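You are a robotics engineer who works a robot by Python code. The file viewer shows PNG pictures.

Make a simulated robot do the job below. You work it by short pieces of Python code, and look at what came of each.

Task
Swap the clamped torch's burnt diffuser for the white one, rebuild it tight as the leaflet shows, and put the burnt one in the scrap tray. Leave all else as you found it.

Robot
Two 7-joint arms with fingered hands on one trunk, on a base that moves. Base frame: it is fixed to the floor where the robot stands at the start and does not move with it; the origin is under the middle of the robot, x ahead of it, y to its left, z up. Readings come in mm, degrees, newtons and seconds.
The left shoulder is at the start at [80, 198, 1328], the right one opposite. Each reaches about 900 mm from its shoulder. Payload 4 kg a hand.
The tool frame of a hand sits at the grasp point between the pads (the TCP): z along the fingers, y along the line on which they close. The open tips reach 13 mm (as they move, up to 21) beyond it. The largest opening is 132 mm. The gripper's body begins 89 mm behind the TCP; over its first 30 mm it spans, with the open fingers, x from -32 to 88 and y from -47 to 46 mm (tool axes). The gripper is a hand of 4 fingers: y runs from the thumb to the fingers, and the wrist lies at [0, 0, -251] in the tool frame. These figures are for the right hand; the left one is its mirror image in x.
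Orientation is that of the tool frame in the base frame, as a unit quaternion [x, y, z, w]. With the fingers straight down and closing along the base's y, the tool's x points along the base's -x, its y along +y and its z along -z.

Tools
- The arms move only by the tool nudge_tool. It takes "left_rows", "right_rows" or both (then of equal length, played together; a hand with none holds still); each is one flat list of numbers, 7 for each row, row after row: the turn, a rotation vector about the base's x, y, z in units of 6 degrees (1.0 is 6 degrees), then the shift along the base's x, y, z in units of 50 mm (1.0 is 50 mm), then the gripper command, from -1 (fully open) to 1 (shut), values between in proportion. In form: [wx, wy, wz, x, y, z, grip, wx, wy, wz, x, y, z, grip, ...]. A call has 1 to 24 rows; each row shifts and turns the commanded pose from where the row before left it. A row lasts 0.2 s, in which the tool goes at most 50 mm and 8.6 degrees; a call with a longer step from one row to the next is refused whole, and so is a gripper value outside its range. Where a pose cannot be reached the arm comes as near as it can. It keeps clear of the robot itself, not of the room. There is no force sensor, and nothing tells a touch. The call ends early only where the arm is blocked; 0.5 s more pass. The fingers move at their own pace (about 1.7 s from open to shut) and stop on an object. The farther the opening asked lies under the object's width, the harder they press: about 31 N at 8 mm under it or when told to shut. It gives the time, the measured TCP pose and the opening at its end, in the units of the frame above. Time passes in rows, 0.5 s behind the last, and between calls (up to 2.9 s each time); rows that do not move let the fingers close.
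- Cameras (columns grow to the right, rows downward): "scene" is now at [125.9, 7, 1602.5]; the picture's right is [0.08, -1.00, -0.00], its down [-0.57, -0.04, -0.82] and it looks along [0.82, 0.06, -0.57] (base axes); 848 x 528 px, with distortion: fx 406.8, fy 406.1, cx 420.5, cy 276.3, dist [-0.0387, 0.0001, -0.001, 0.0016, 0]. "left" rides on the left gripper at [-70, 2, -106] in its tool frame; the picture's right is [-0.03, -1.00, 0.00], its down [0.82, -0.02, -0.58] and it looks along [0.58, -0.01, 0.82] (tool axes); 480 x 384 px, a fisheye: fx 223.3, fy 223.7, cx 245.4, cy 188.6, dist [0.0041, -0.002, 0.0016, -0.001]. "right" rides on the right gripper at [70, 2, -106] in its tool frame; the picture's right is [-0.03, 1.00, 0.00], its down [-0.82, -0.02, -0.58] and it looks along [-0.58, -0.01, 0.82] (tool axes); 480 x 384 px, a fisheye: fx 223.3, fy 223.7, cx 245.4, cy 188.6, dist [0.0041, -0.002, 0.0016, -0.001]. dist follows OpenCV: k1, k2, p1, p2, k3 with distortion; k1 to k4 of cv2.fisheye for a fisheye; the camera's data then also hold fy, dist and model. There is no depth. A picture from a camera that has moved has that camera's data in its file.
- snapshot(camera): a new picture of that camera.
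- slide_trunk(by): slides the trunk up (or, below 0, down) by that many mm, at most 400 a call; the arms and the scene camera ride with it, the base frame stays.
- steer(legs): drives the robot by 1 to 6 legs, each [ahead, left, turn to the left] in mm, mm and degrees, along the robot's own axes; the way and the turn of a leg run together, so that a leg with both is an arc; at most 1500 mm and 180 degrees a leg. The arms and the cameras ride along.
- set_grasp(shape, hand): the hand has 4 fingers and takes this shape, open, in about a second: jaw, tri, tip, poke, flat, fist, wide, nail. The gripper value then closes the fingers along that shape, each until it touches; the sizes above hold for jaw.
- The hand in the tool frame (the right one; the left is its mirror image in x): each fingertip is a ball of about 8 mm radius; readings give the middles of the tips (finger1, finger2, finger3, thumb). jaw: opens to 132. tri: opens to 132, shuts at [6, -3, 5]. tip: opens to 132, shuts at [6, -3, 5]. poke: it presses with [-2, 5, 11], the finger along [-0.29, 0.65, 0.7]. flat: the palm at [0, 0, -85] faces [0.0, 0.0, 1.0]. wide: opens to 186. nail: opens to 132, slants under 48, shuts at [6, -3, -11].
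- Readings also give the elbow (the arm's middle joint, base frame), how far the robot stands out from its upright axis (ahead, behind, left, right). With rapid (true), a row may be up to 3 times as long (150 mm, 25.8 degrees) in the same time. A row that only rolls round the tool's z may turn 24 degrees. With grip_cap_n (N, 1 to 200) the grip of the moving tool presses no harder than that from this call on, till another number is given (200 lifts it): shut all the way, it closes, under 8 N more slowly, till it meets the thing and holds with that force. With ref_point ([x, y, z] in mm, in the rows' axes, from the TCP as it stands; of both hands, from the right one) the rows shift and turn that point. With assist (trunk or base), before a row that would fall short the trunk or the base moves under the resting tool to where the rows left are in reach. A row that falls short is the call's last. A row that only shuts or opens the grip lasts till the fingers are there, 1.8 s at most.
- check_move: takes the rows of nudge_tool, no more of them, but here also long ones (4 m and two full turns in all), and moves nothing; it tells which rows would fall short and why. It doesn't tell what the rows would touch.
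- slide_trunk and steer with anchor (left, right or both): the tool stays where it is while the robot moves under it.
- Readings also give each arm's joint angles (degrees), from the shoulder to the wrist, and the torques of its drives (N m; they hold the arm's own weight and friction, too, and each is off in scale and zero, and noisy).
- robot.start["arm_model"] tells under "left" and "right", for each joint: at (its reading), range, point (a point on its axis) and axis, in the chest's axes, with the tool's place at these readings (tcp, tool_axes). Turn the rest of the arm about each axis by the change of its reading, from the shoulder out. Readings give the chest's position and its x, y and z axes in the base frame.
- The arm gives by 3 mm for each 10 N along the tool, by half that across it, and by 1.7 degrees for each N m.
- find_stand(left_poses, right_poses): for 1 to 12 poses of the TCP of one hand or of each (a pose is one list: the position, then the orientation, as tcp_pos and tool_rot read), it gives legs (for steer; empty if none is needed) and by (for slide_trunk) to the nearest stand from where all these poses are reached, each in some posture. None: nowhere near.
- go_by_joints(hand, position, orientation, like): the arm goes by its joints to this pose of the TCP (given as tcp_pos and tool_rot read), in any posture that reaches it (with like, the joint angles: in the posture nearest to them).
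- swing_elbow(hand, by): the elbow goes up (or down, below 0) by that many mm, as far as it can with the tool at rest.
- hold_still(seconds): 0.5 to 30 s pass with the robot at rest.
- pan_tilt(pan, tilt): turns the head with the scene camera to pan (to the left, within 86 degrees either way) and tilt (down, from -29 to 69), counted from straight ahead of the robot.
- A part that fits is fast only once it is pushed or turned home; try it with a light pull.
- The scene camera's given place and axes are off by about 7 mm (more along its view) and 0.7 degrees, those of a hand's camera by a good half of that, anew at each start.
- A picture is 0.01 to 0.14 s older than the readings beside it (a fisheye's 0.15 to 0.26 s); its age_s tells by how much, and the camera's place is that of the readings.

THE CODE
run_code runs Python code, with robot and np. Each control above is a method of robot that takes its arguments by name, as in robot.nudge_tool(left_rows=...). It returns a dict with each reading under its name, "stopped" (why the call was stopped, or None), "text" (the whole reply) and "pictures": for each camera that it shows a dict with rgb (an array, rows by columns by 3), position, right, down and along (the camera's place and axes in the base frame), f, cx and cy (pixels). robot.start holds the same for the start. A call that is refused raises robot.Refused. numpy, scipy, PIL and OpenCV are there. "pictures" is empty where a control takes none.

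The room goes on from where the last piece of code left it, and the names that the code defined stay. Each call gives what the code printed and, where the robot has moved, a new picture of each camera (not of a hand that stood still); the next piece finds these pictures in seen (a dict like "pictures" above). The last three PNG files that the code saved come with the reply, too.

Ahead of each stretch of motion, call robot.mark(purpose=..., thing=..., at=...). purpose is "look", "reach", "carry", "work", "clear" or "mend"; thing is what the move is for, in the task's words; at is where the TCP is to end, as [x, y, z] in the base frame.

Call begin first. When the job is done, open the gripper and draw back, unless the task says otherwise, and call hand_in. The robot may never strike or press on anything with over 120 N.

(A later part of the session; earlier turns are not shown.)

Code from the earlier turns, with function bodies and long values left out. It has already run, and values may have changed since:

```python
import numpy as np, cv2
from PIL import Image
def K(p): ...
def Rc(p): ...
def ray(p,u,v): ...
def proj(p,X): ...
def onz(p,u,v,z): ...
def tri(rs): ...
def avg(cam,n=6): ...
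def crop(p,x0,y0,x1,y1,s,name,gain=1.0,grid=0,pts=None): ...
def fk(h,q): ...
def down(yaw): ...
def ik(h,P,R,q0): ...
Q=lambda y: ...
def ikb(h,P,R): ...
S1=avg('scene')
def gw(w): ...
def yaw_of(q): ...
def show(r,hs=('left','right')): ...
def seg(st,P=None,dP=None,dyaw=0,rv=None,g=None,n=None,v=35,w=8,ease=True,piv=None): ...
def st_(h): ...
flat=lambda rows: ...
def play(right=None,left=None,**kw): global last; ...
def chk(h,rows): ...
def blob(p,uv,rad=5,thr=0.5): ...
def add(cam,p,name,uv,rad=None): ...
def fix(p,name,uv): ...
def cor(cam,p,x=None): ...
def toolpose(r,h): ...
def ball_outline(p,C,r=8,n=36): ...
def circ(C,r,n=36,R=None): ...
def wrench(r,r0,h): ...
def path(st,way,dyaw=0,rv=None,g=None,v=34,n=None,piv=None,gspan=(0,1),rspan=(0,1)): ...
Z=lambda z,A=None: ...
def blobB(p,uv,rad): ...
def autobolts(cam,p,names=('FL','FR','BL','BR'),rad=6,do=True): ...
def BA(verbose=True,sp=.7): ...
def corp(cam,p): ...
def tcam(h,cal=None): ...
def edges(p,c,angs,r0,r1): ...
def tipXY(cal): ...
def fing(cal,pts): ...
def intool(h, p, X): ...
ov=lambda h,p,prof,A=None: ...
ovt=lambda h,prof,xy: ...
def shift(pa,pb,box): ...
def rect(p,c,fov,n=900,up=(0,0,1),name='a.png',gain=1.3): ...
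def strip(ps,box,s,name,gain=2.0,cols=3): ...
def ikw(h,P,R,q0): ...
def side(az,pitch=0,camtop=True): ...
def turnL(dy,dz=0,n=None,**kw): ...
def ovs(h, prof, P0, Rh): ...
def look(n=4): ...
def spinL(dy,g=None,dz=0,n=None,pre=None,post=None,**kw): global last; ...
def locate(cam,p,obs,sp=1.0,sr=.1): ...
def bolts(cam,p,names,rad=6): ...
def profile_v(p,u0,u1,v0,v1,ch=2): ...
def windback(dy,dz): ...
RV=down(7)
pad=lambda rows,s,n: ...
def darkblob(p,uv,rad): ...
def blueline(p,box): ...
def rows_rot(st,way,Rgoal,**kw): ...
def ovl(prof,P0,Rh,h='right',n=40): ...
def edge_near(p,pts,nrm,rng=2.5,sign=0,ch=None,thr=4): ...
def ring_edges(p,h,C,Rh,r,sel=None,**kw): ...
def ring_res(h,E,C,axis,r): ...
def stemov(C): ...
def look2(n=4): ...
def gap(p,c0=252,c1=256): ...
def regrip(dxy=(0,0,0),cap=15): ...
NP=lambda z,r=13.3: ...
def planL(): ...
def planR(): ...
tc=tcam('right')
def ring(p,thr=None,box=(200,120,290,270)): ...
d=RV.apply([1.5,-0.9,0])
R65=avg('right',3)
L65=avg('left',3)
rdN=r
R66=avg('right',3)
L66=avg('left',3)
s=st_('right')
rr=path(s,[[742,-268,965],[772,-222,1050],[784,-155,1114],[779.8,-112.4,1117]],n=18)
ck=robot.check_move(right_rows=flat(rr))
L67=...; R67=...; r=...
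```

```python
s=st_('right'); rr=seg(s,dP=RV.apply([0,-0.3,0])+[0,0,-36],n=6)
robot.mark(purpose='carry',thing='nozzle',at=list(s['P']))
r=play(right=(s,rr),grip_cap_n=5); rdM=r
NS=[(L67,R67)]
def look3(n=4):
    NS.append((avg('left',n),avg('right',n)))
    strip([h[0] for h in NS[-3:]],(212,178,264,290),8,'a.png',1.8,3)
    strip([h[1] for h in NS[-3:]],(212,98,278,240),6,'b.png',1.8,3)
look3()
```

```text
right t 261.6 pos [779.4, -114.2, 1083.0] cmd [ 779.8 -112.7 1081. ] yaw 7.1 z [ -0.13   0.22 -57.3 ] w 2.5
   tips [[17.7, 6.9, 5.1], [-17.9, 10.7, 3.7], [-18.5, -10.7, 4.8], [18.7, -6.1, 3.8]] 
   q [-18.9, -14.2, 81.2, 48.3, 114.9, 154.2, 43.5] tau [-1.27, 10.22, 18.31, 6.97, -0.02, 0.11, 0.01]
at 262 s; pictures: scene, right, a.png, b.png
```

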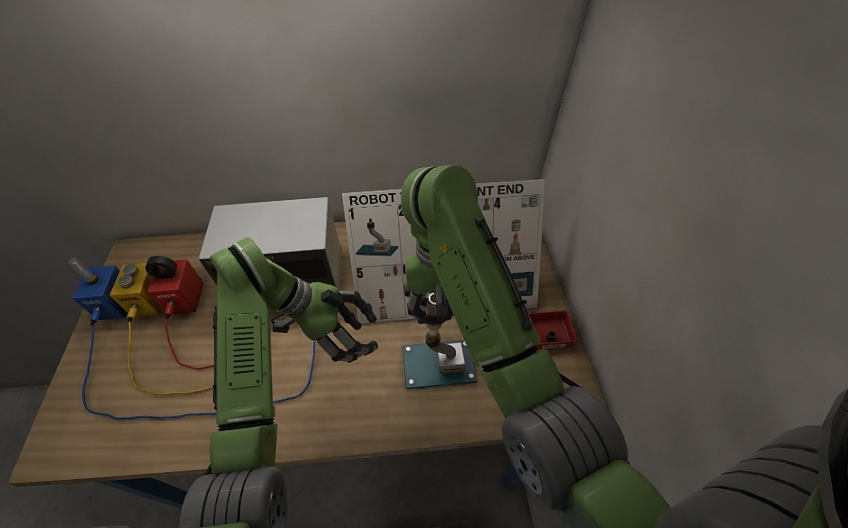

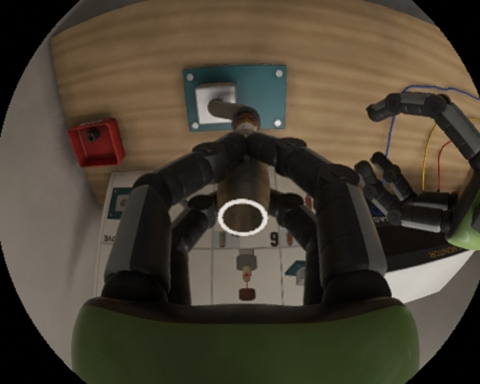

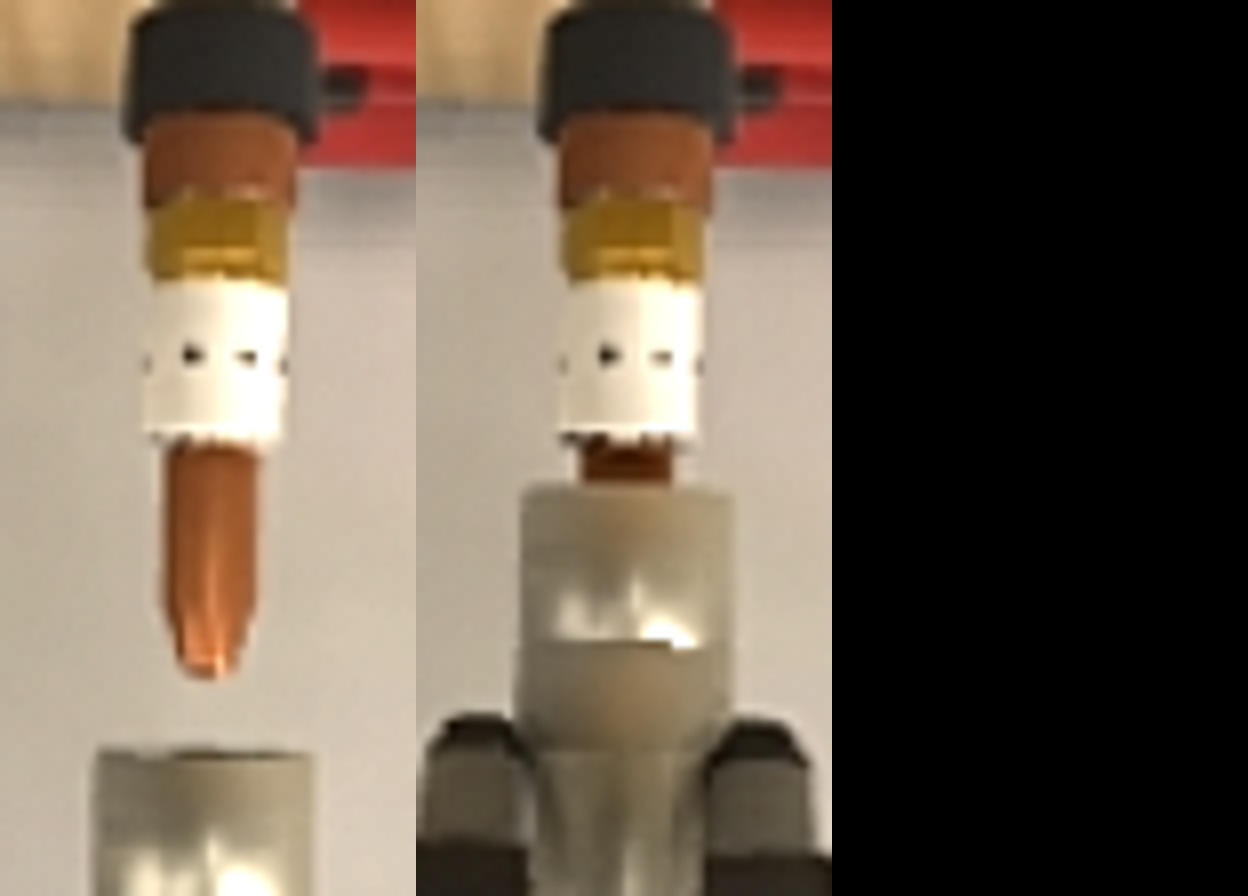

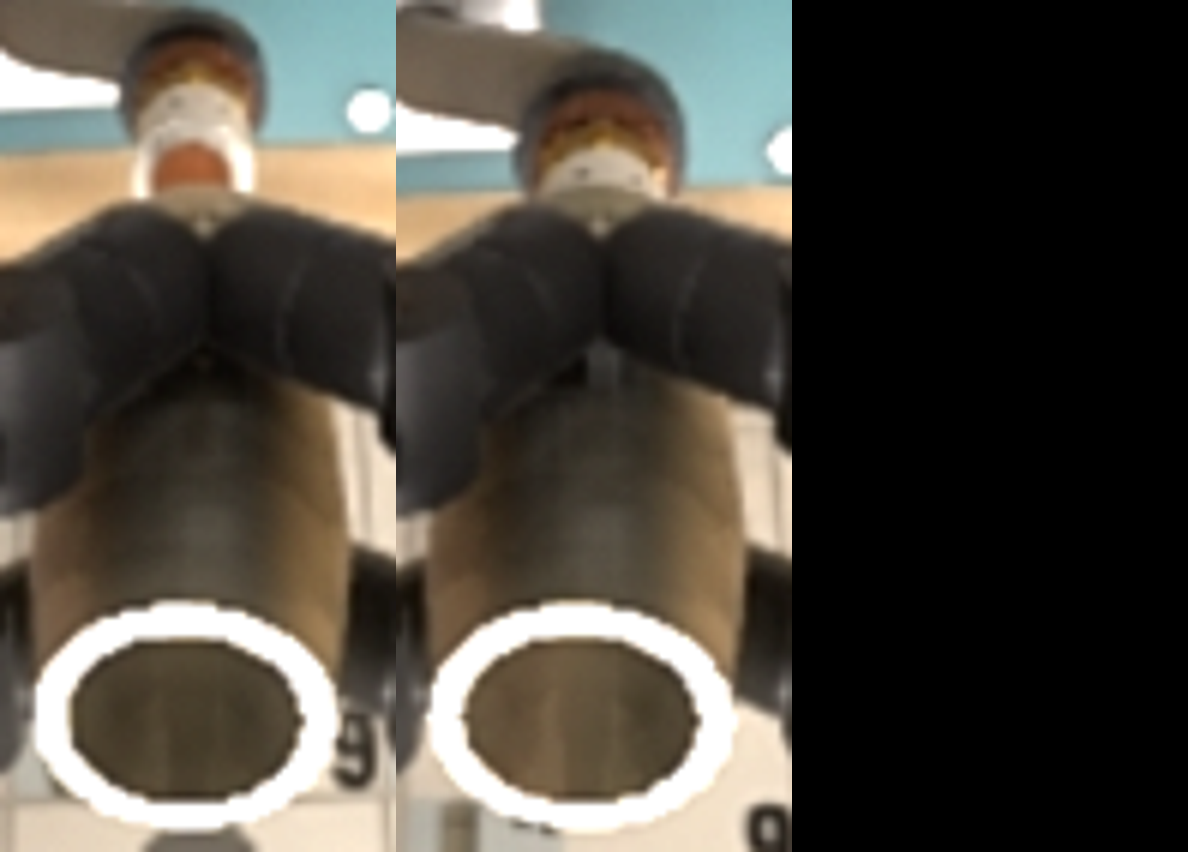

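```python
s=st_('right'); rr=seg(s,dP=RV.apply([0,0.6,0])+[0,0,-35],n=8)
robot.mark(purpose='carry',thing='nozzle',at=list(s['P']))
r=play(right=(s,rr),grip_cap_n=5); print(wrench(r,rdM,'right'))
look3()
```

```text
right t 263.5 pos [779.2, -112.5, 1047.4] cmd [ 779.8 -112.1 1046. ] yaw 7.1 z [ -0.13   0.22 -57.3 ] w 2.5
   tips [[17.7, 6.9, 5.1], [-17.9, 10.7, 3.7], [-18.5, -10.7, 4.8], [18.7, -6.1, 3.8]] 
   q [-18.9, -13.9, 74.6, 51.3, 121.5, 146.2, 50.1] tau [-1.18, 10.74, 18.23, 7.12, -0.01, 0.06, 0.01]
(array([0.69, 0.22, 0.09]), array([ 0.03,  0.04, -0.  ]))
at 264 s; pictures: scene, right, a.png, b.png
```

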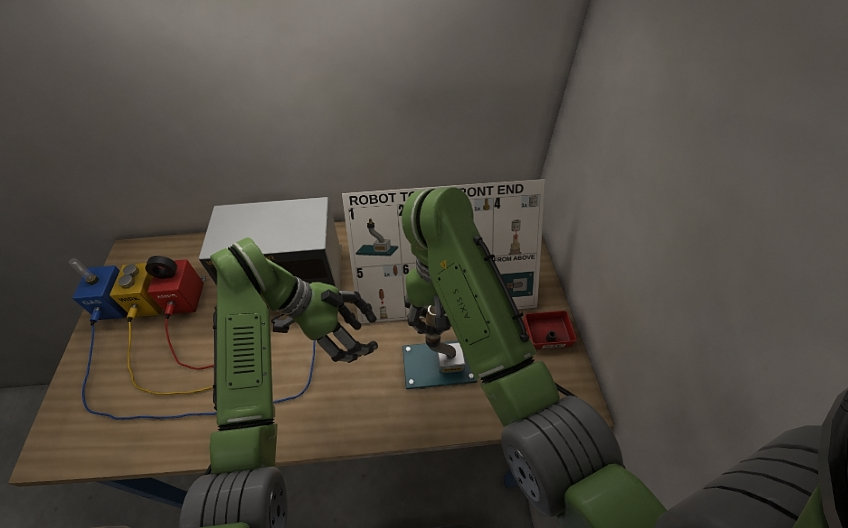

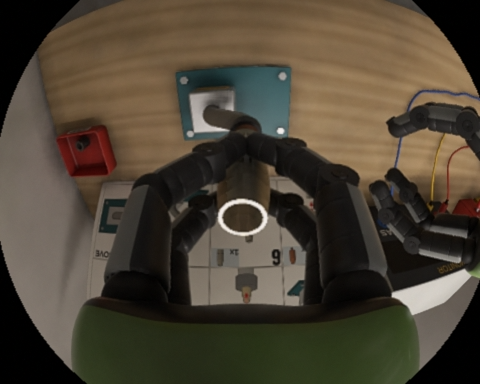

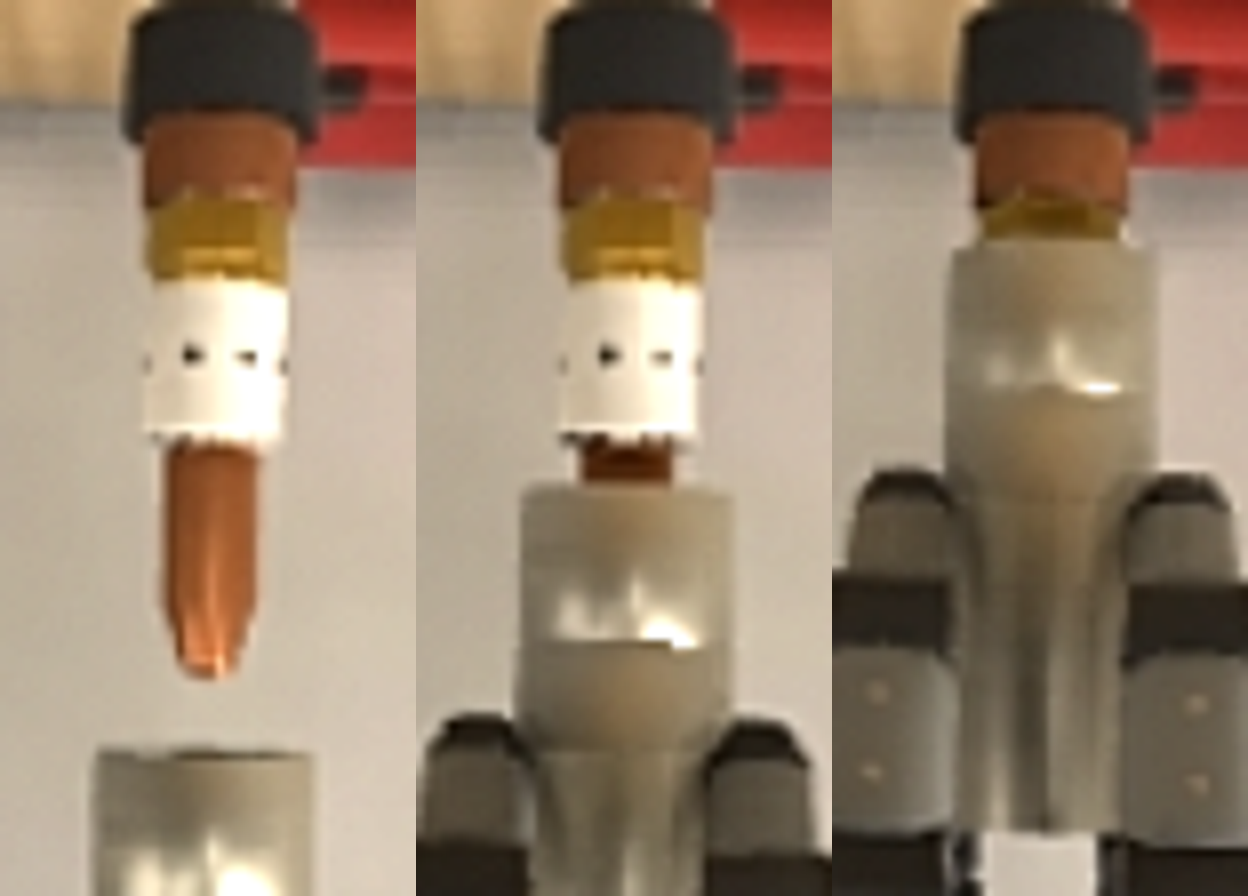

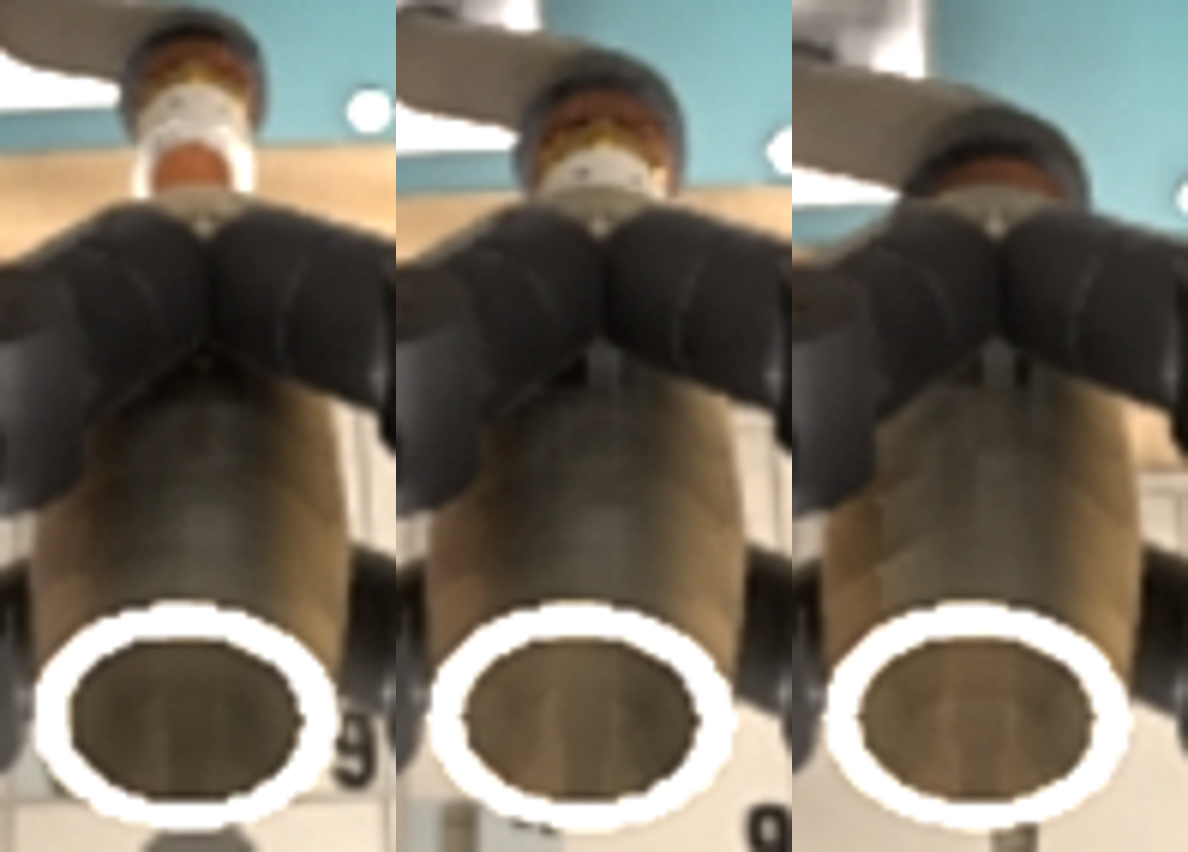

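```python
s=st_('right'); rr=seg(s,dP=[0,0,-17],n=7)
robot.mark(purpose='carry',thing='nozzle',at=list(s['P']))
r=play(right=(s,rr),grip_cap_n=5); print(wrench(r,rdM,'right'))
look3()
```

```text
right t 265.4 pos [779.1, -111.8, 1031.3] cmd [ 779.8 -112.1 1029. ] yaw 7.1 z [ -0.01   0.23 -57.3 ] w 2.9
   tips [[17.7, 6.9, 5.1], [-17.9, 10.7, 3.7], [-18.3, -10.2, 5.1], [18.7, -6.1, 3.8]] 
   q [-19.0, -14.2, 72.8, 51.3, 125.0, 141.7, 53.6] tau [-0.16, 10.03, 16.01, 6.24, 0.01, 0.1, -0.09]
(array([ 1.03, -1.44, -2.65]), array([0.35, 0.28, 0.09]))
at 265 s; pictures: scene, right, a.png, b.png
```

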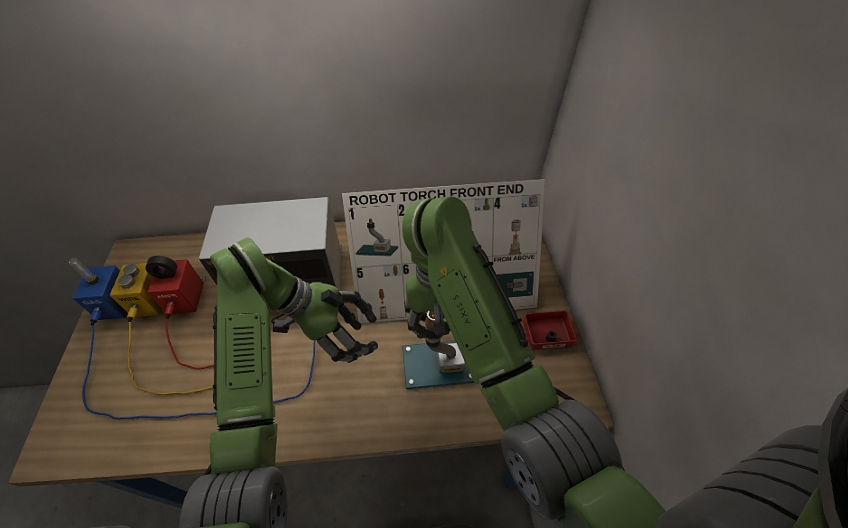

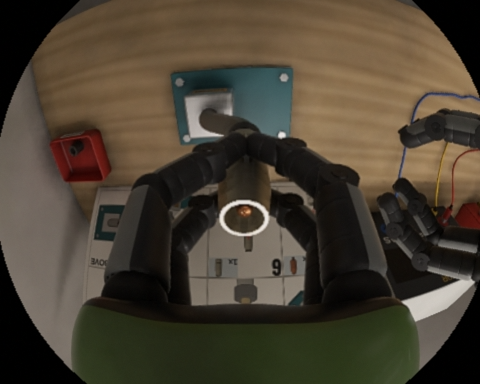

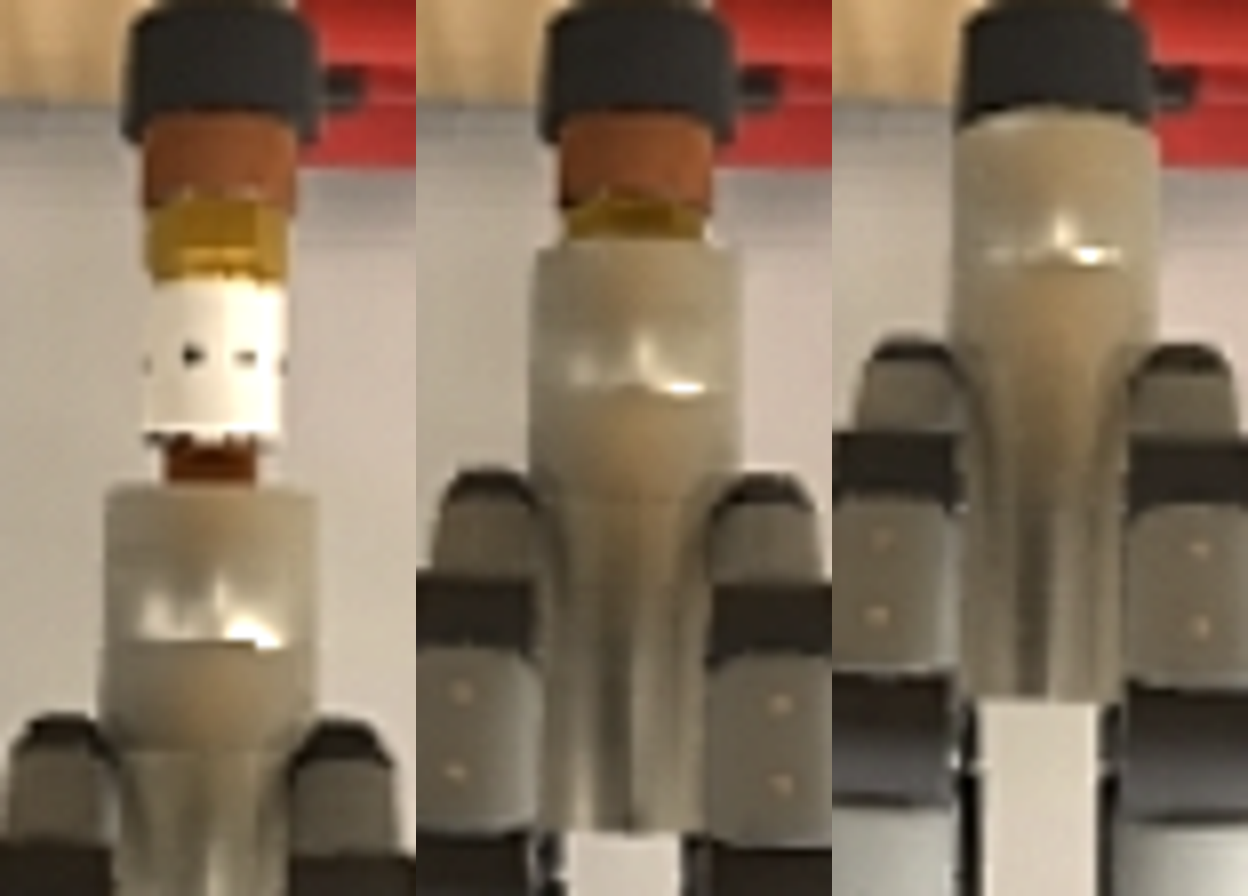

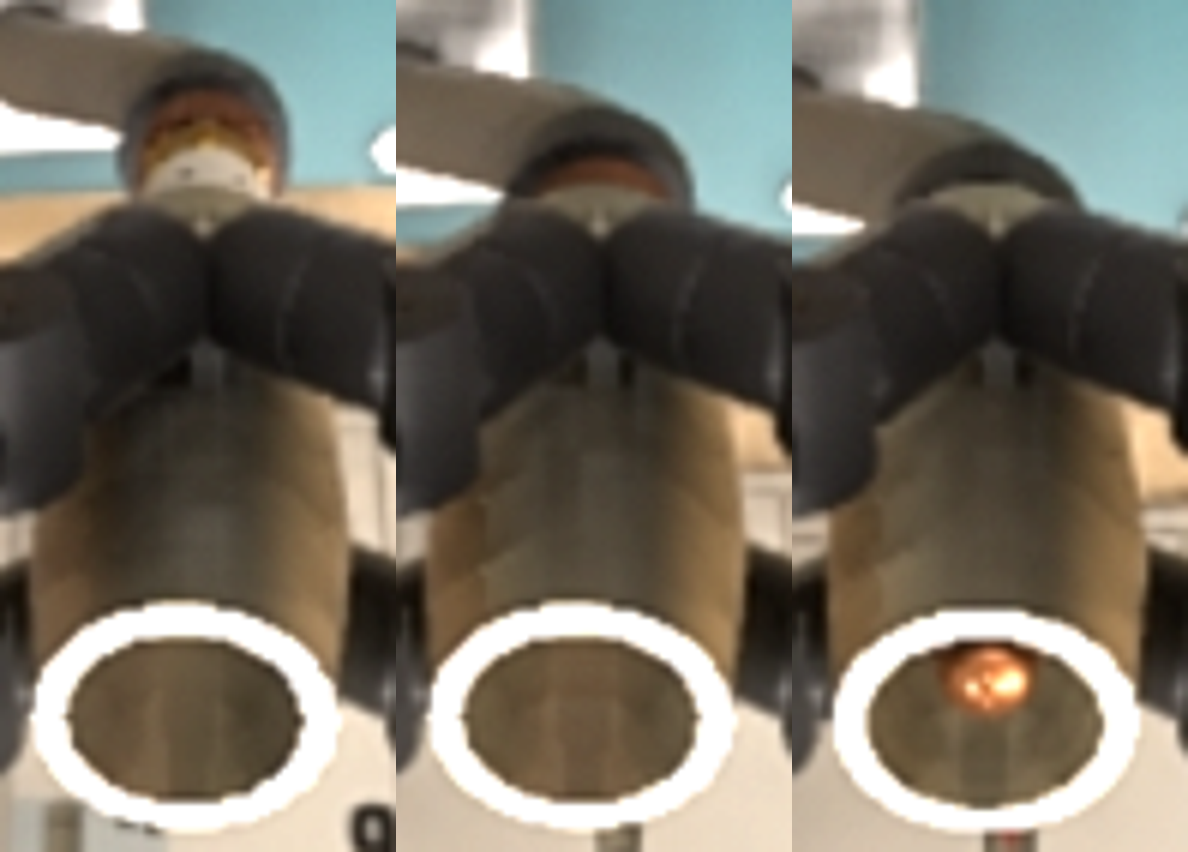

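```python
def ntop(p):
    a=p['rgb'][258:273,233:243].astype(float).mean(1).mean(1); lo,hi=a[:3].mean(),a[-3:].mean()
    top=258-.5+np.sum((hi-a)/(hi-lo))
    a=p['rgb'][186:198,235:243].astype(float).mean(1).mean(1); lo,hi=a[:2].mean(),a[-2:].mean()
    bot=186-.5+np.sum((hi-a)/(hi-lo))
    a=p['rgb'][173:184,241:246].astype(float).mean(1).mean(1); hi,lo=a[:2].mean(),a[-2:].mean()
    col=173-.5+np.sum((a-lo)/(hi-lo))
    return np.round([top,bot,col],2)
print(ntop(NS[-1][0]))
s=st_('right'); rr=seg(s,dP=[0,0,-5],n=5)
robot.mark(purpose='work',thing='nozzle',at=list(s['P']))
r=play(right=(s,rr),grip_cap_n=9); print(wrench(r,rdM,'right'))
look3(); print(ntop(NS[-1][0]))
```

```text
[264.79 191.13 177.  ]
right t 266.5 pos [780.3, -112.3, 1029.8] cmd [ 779.8 -112.1 1024. ] yaw 7.1 z [ -0.02   0.34 -57.3 ] w 2.2
   tips [[19.0, 6.2, 4.5], [-17.3, 8.9, 4.0], [-17.8, -9.2, 4.6], [18.6, -4.9, 4.3]] 
   q [-18.9, -14.1, 72.2, 51.7, 125.4, 141.3, 54.0] tau [-0.55, 8.07, 12.73, 5.0, -0.2, -0.19, 0.01]
(array([ 1.75, -0.57, -8.75]), array([ 0.19, -0.02, -0.01]))
[264.03 190.05 177.07]
at 267 s; pictures: scene, a.png, b.png
```

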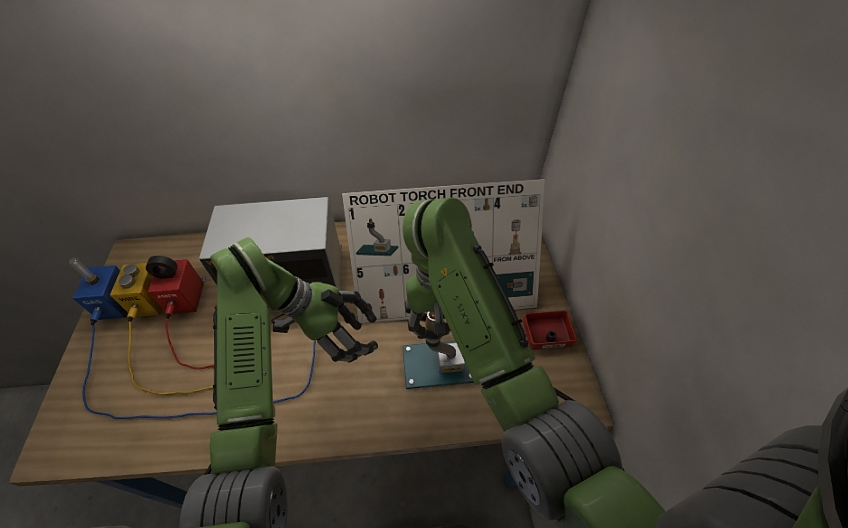

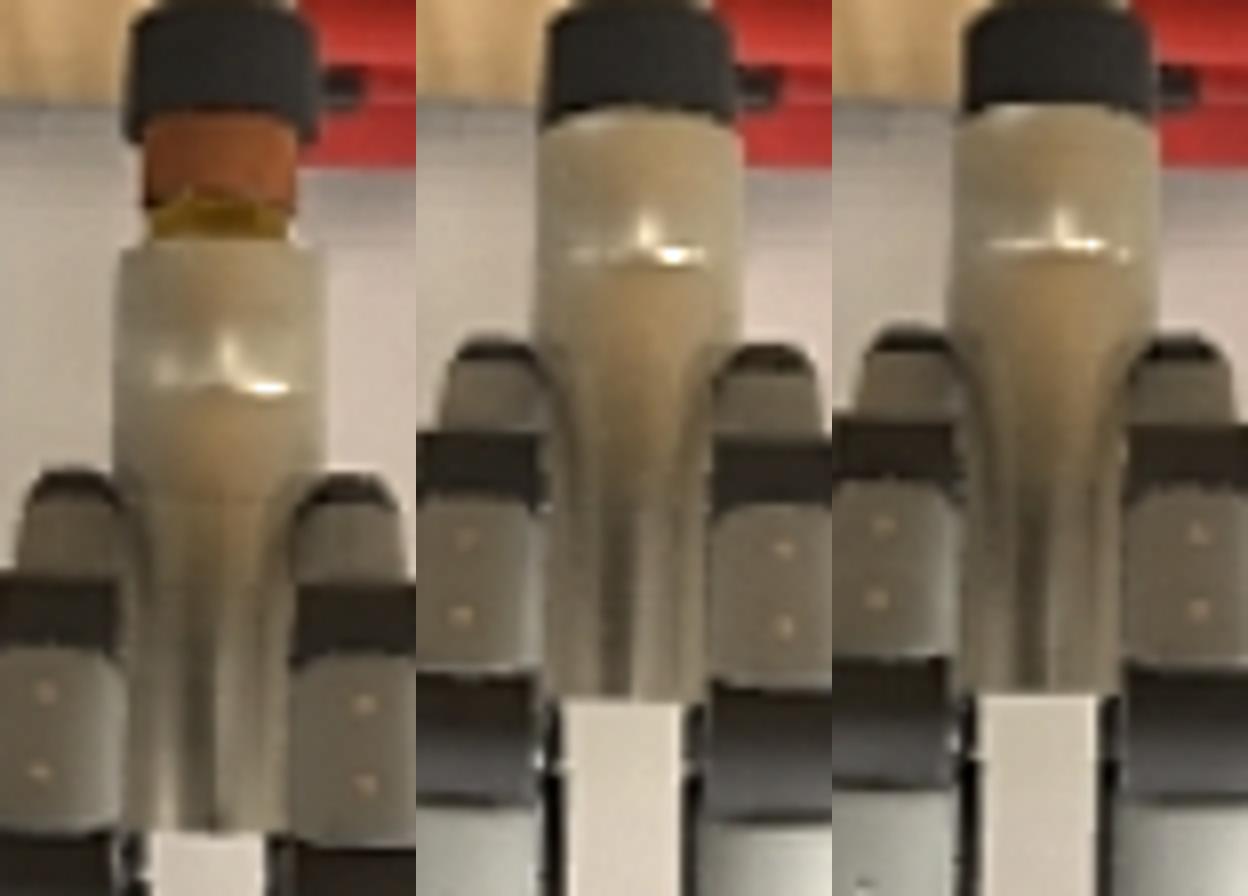

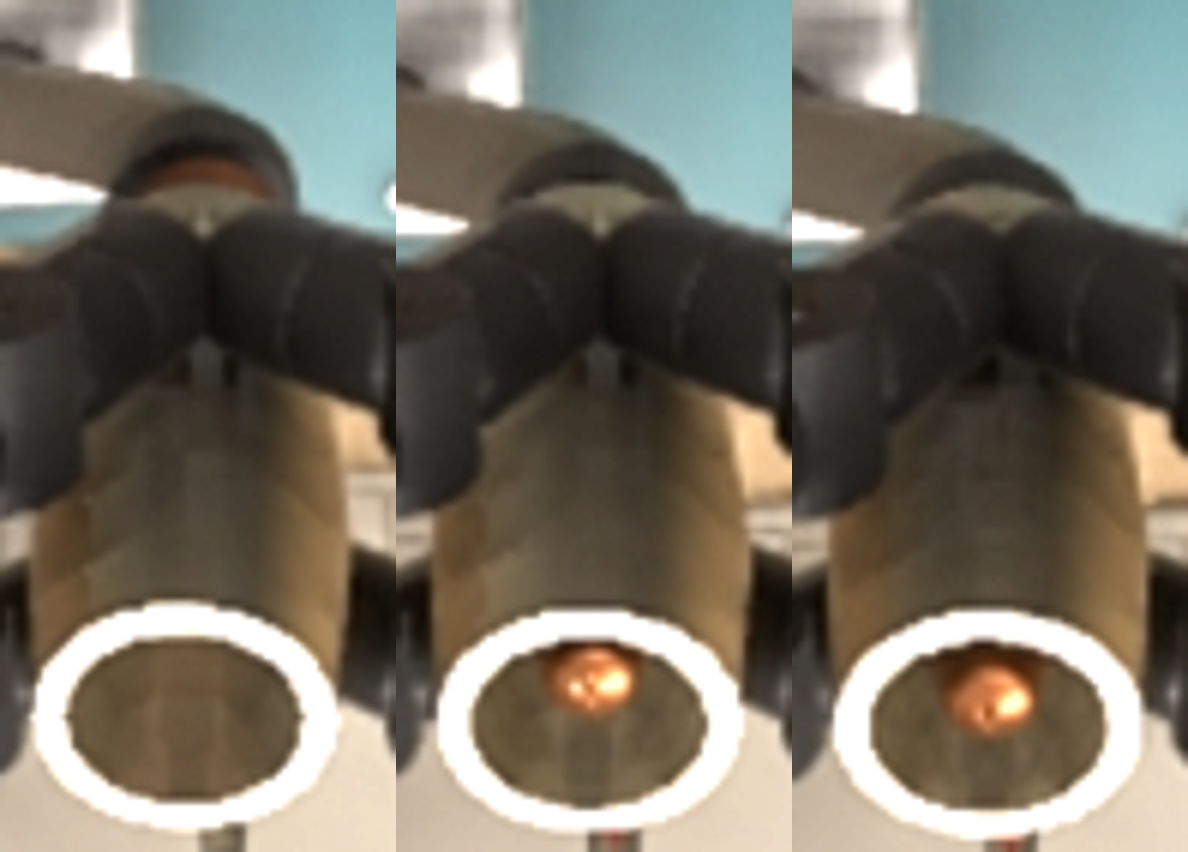

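```python
s=st_('right'); rr=seg(s,dP=[0,0,6.2],n=5)
robot.mark(purpose='work',thing='nozzle',at=list(s['P']))
r=play(right=(s,rr)); print(wrench(r,rdM,'right'))
look3(); print(ntop(NS[-1][0]))
```

```text
right t 267.7 pos [780.0, -112.7, 1030.7] cmd [ 779.8 -112.1 1030.2] yaw 7.1 z [ -0.24   0.21 -57.3 ] w 1.9
   tips [[17.8, 7.0, 5.0], [-18.0, 9.7, 3.8], [-17.8, -9.2, 4.6], [18.6, -4.9, 4.3]] 
   q [-18.9, -14.3, 72.8, 51.5, 124.9, 141.9, 53.5] tau [0.13, 11.02, 20.07, 7.43, -0.66, -0.01, -0.09]
(array([-1.01, -4.17,  4.43]), array([0.  , 0.24, 0.1 ]))
[264.2  190.38 177.23]
at 268 s; pictures: scene, a.png, b.png
```

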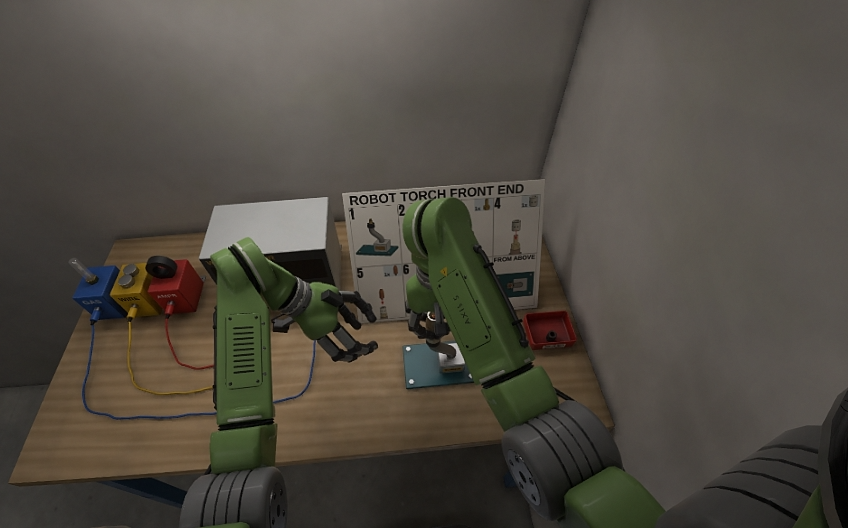

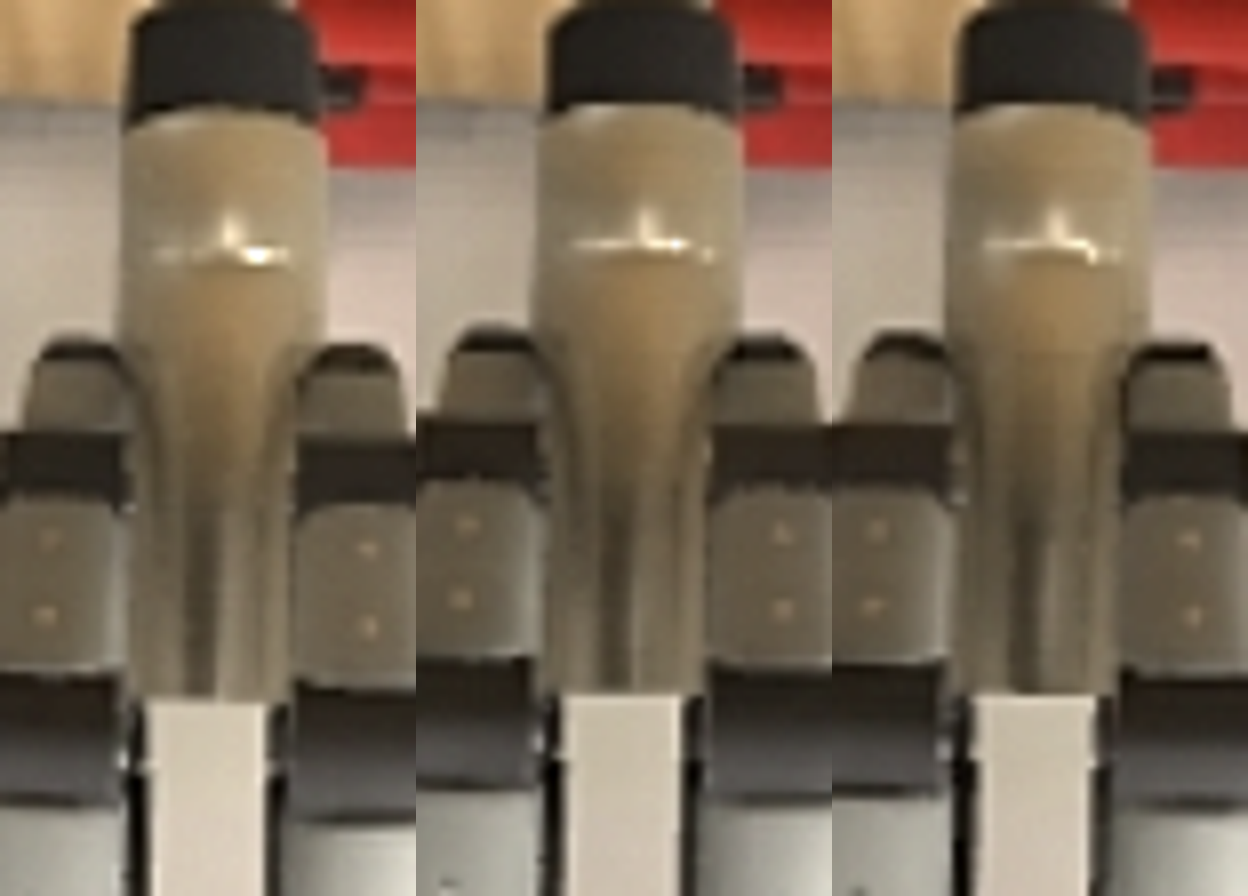

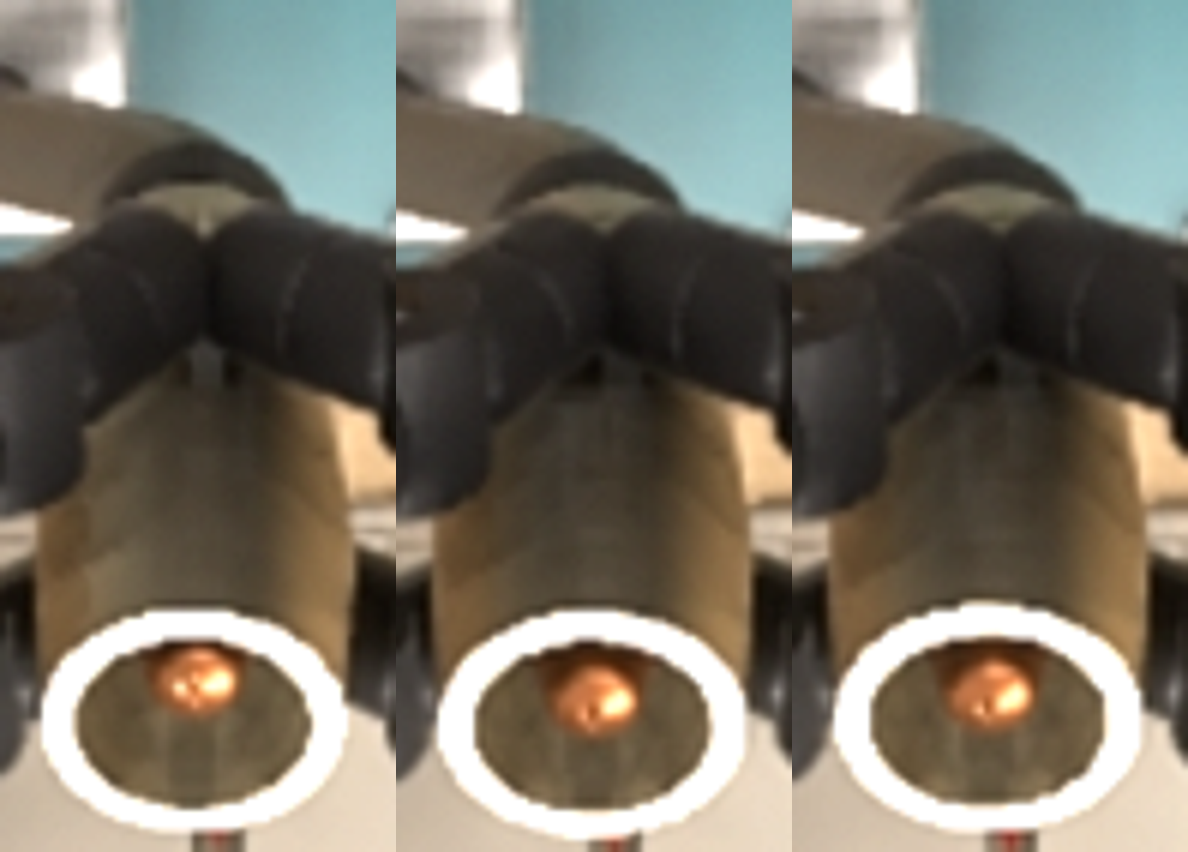

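```python
s=st_('right')
rr=seg(s,dP=[0,0,-1.4],n=1)+seg(s,g=gw(8),n=1)+seg(s,g=gw(52),n=1)+seg(s,n=1)
P0=s['P'].copy()
rr+=path(s,[P0+[-3,0,35],P0+[-25,-12,62],[700,-200,1075],[640,-270,1045]],g=gw(80),n=14)
ck=robot.check_move(right_rows=flat(rr)); print(ck['text'])
if 'every row is in reach' in ck['text']:
    robot.mark(purpose='clear',thing='nozzle',at=list(s['P']))
    r=play(right=(s,rr))
    L70=avg('left',6); S70=avg('scene',4); R70=avg('right',4)
    print(ntop(L70))
    crop(L70,200,140,280,290,6,'a.png',1.8,grid=10)
    crop(S70,330,170,620,420,4,'b.png',1.8)
```

```text
every row is in reach
right fingertips at the last pose, as now bent (base frame): [[621.0, -266.0, 1043.0], [657.0, -259.0, 1043.0], [659.0, -277.0, 1043.0], [622.0, -278.0, 1043.0]]
right t 272.7 pos [640.4, -270.5, 1046.7] cmd [ 640. -270. 1045.] yaw 7.2 z [ -0.03   0.46 -57.3 ] w 78.7
   tips [[17.5, 48.3, 4.6], [-17.9, 46.9, 5.0], [-17.6, -46.8, 4.5], [18.1, -48.5, 4.9]] 
   q [1.1, -62.9, 84.7, 92.0, 117.9, 150.7, 26.4] tau [-1.59, 2.78, 13.78, 6.31, -0.11, 0.17, -0.06]
[264.25 190.05 176.89]
at 273 s; pictures: scene, right, a.png, b.png
```

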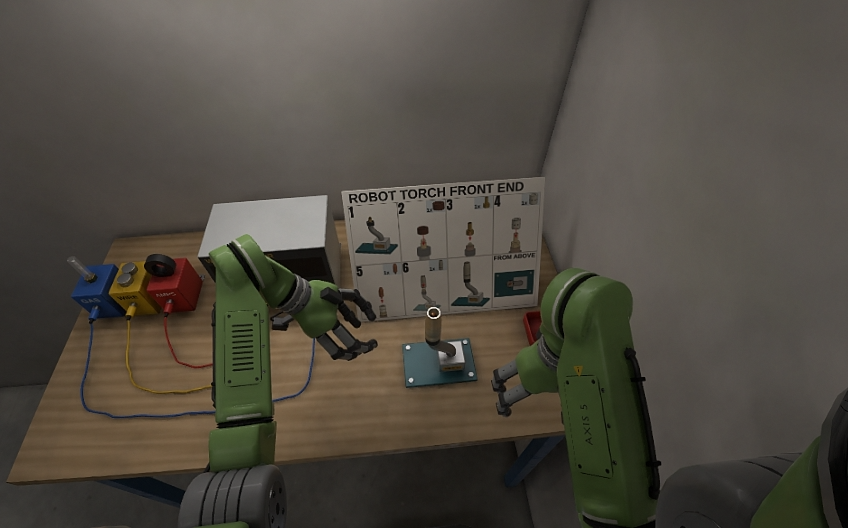

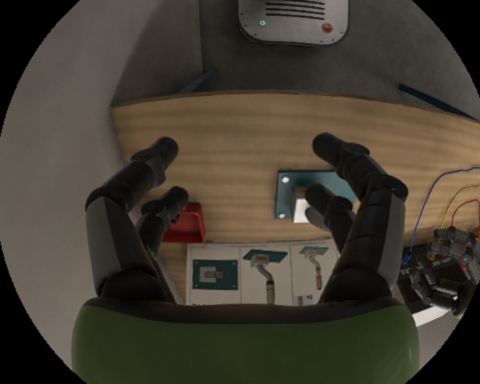

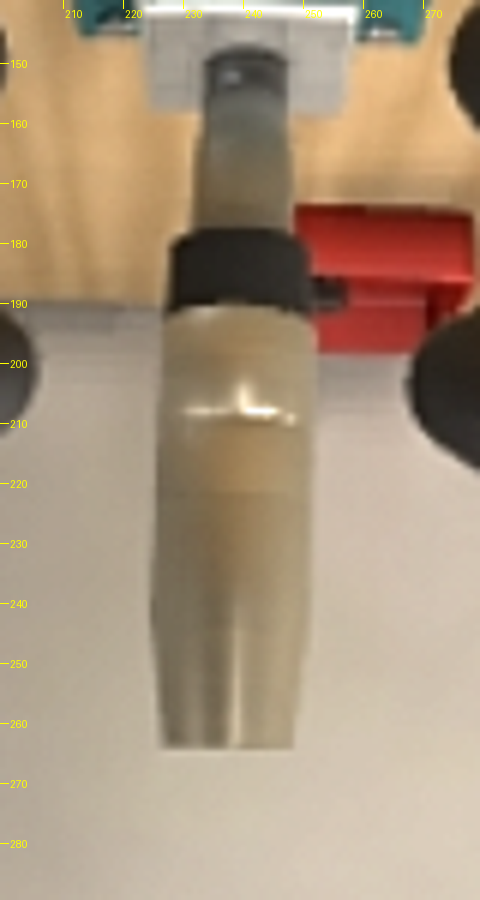

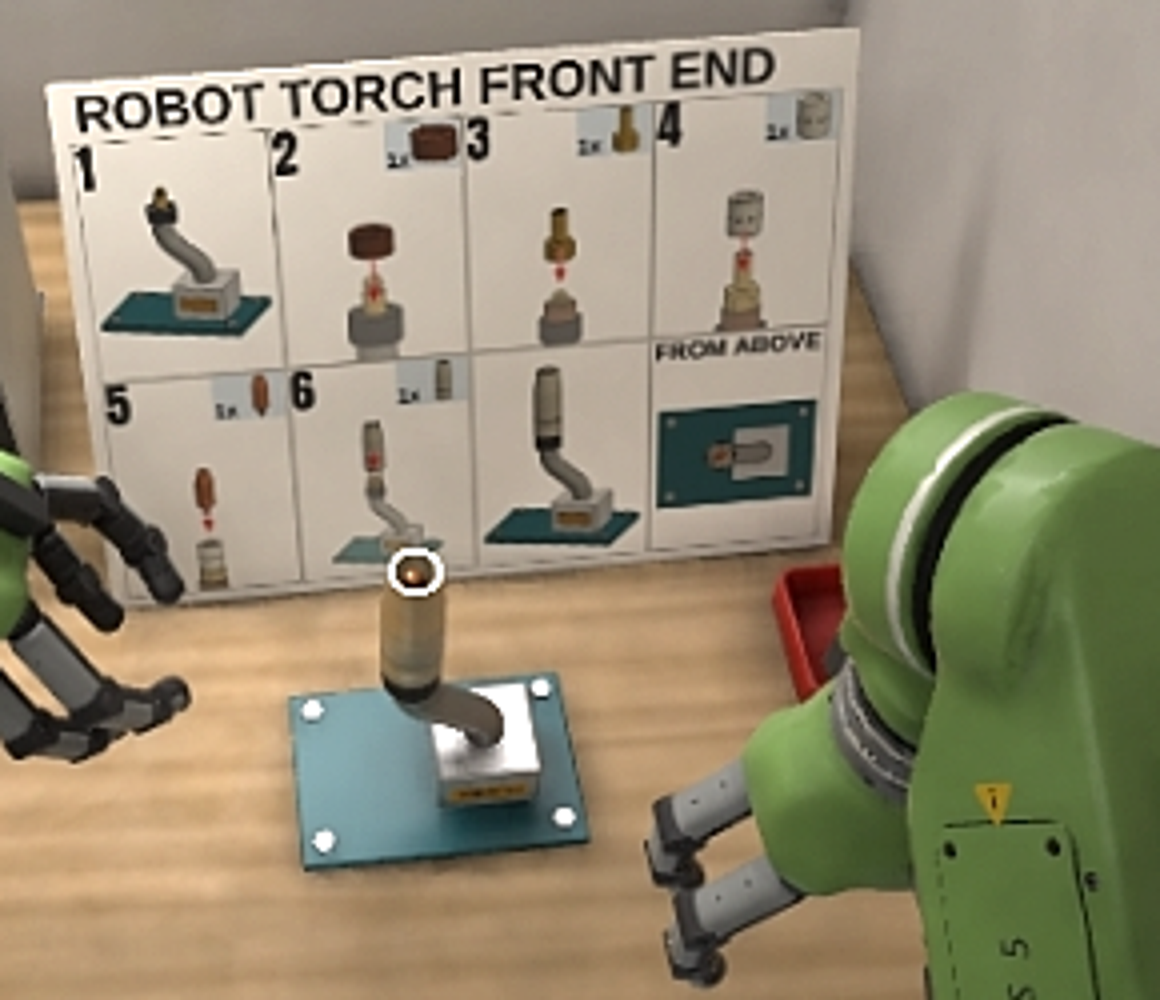

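```python
ps=[NS[-3][0],NS[-2][0],NS[-1][0],L70]
for p in ps:
    g=p['rgb'].astype(float).mean(2)
    print(np.round(g[174:195,238:242].mean(1)).astype(int)); print('   ',np.round(g[260:269,231:245].mean(1)).astype(int))
strip(ps,(222,170,256,272),9,'a.png',1.8,4)
Image.fromarray(np.clip(S70['rgb']*1.5,0,255).astype(np.uint8)).save('b.png')
Image.fromarray(np.clip(S1['rgb']*1.5,0,255).astype(np.uint8)).save('c.png')
print(S1['position'],S70['position'])
```

```text
[47 46 46 42 22 21 22 23 22 22 23 23 23 23 23 22 22 43 63 74 71]
    [ 57  58  59  59  61  79 107 109 108]
[45 45 45 41 19 18 20 20 20 20 21 21 21 21 20 19 21 65 69 67 66]
    [ 52  52  52  54  68 109 105 104 104]
[46 45 46 44 20 19 21 21 21 21 21 22 22 22 21 20 21 65 70 68 68]
    [ 50  50  50  50  57 110 105 102 101]
[46 46 45 41 20 19 20 21 21 21 21 22 22 21 20 23 34 66 70 68 68]
    [ 76  76  77  77  81 107 105 105 105]
[ 405.4 -104.5 1573.1] [ 406.  -104.4 1672.5]
at 273 s; pictures: a.png, b.png, c.png
```

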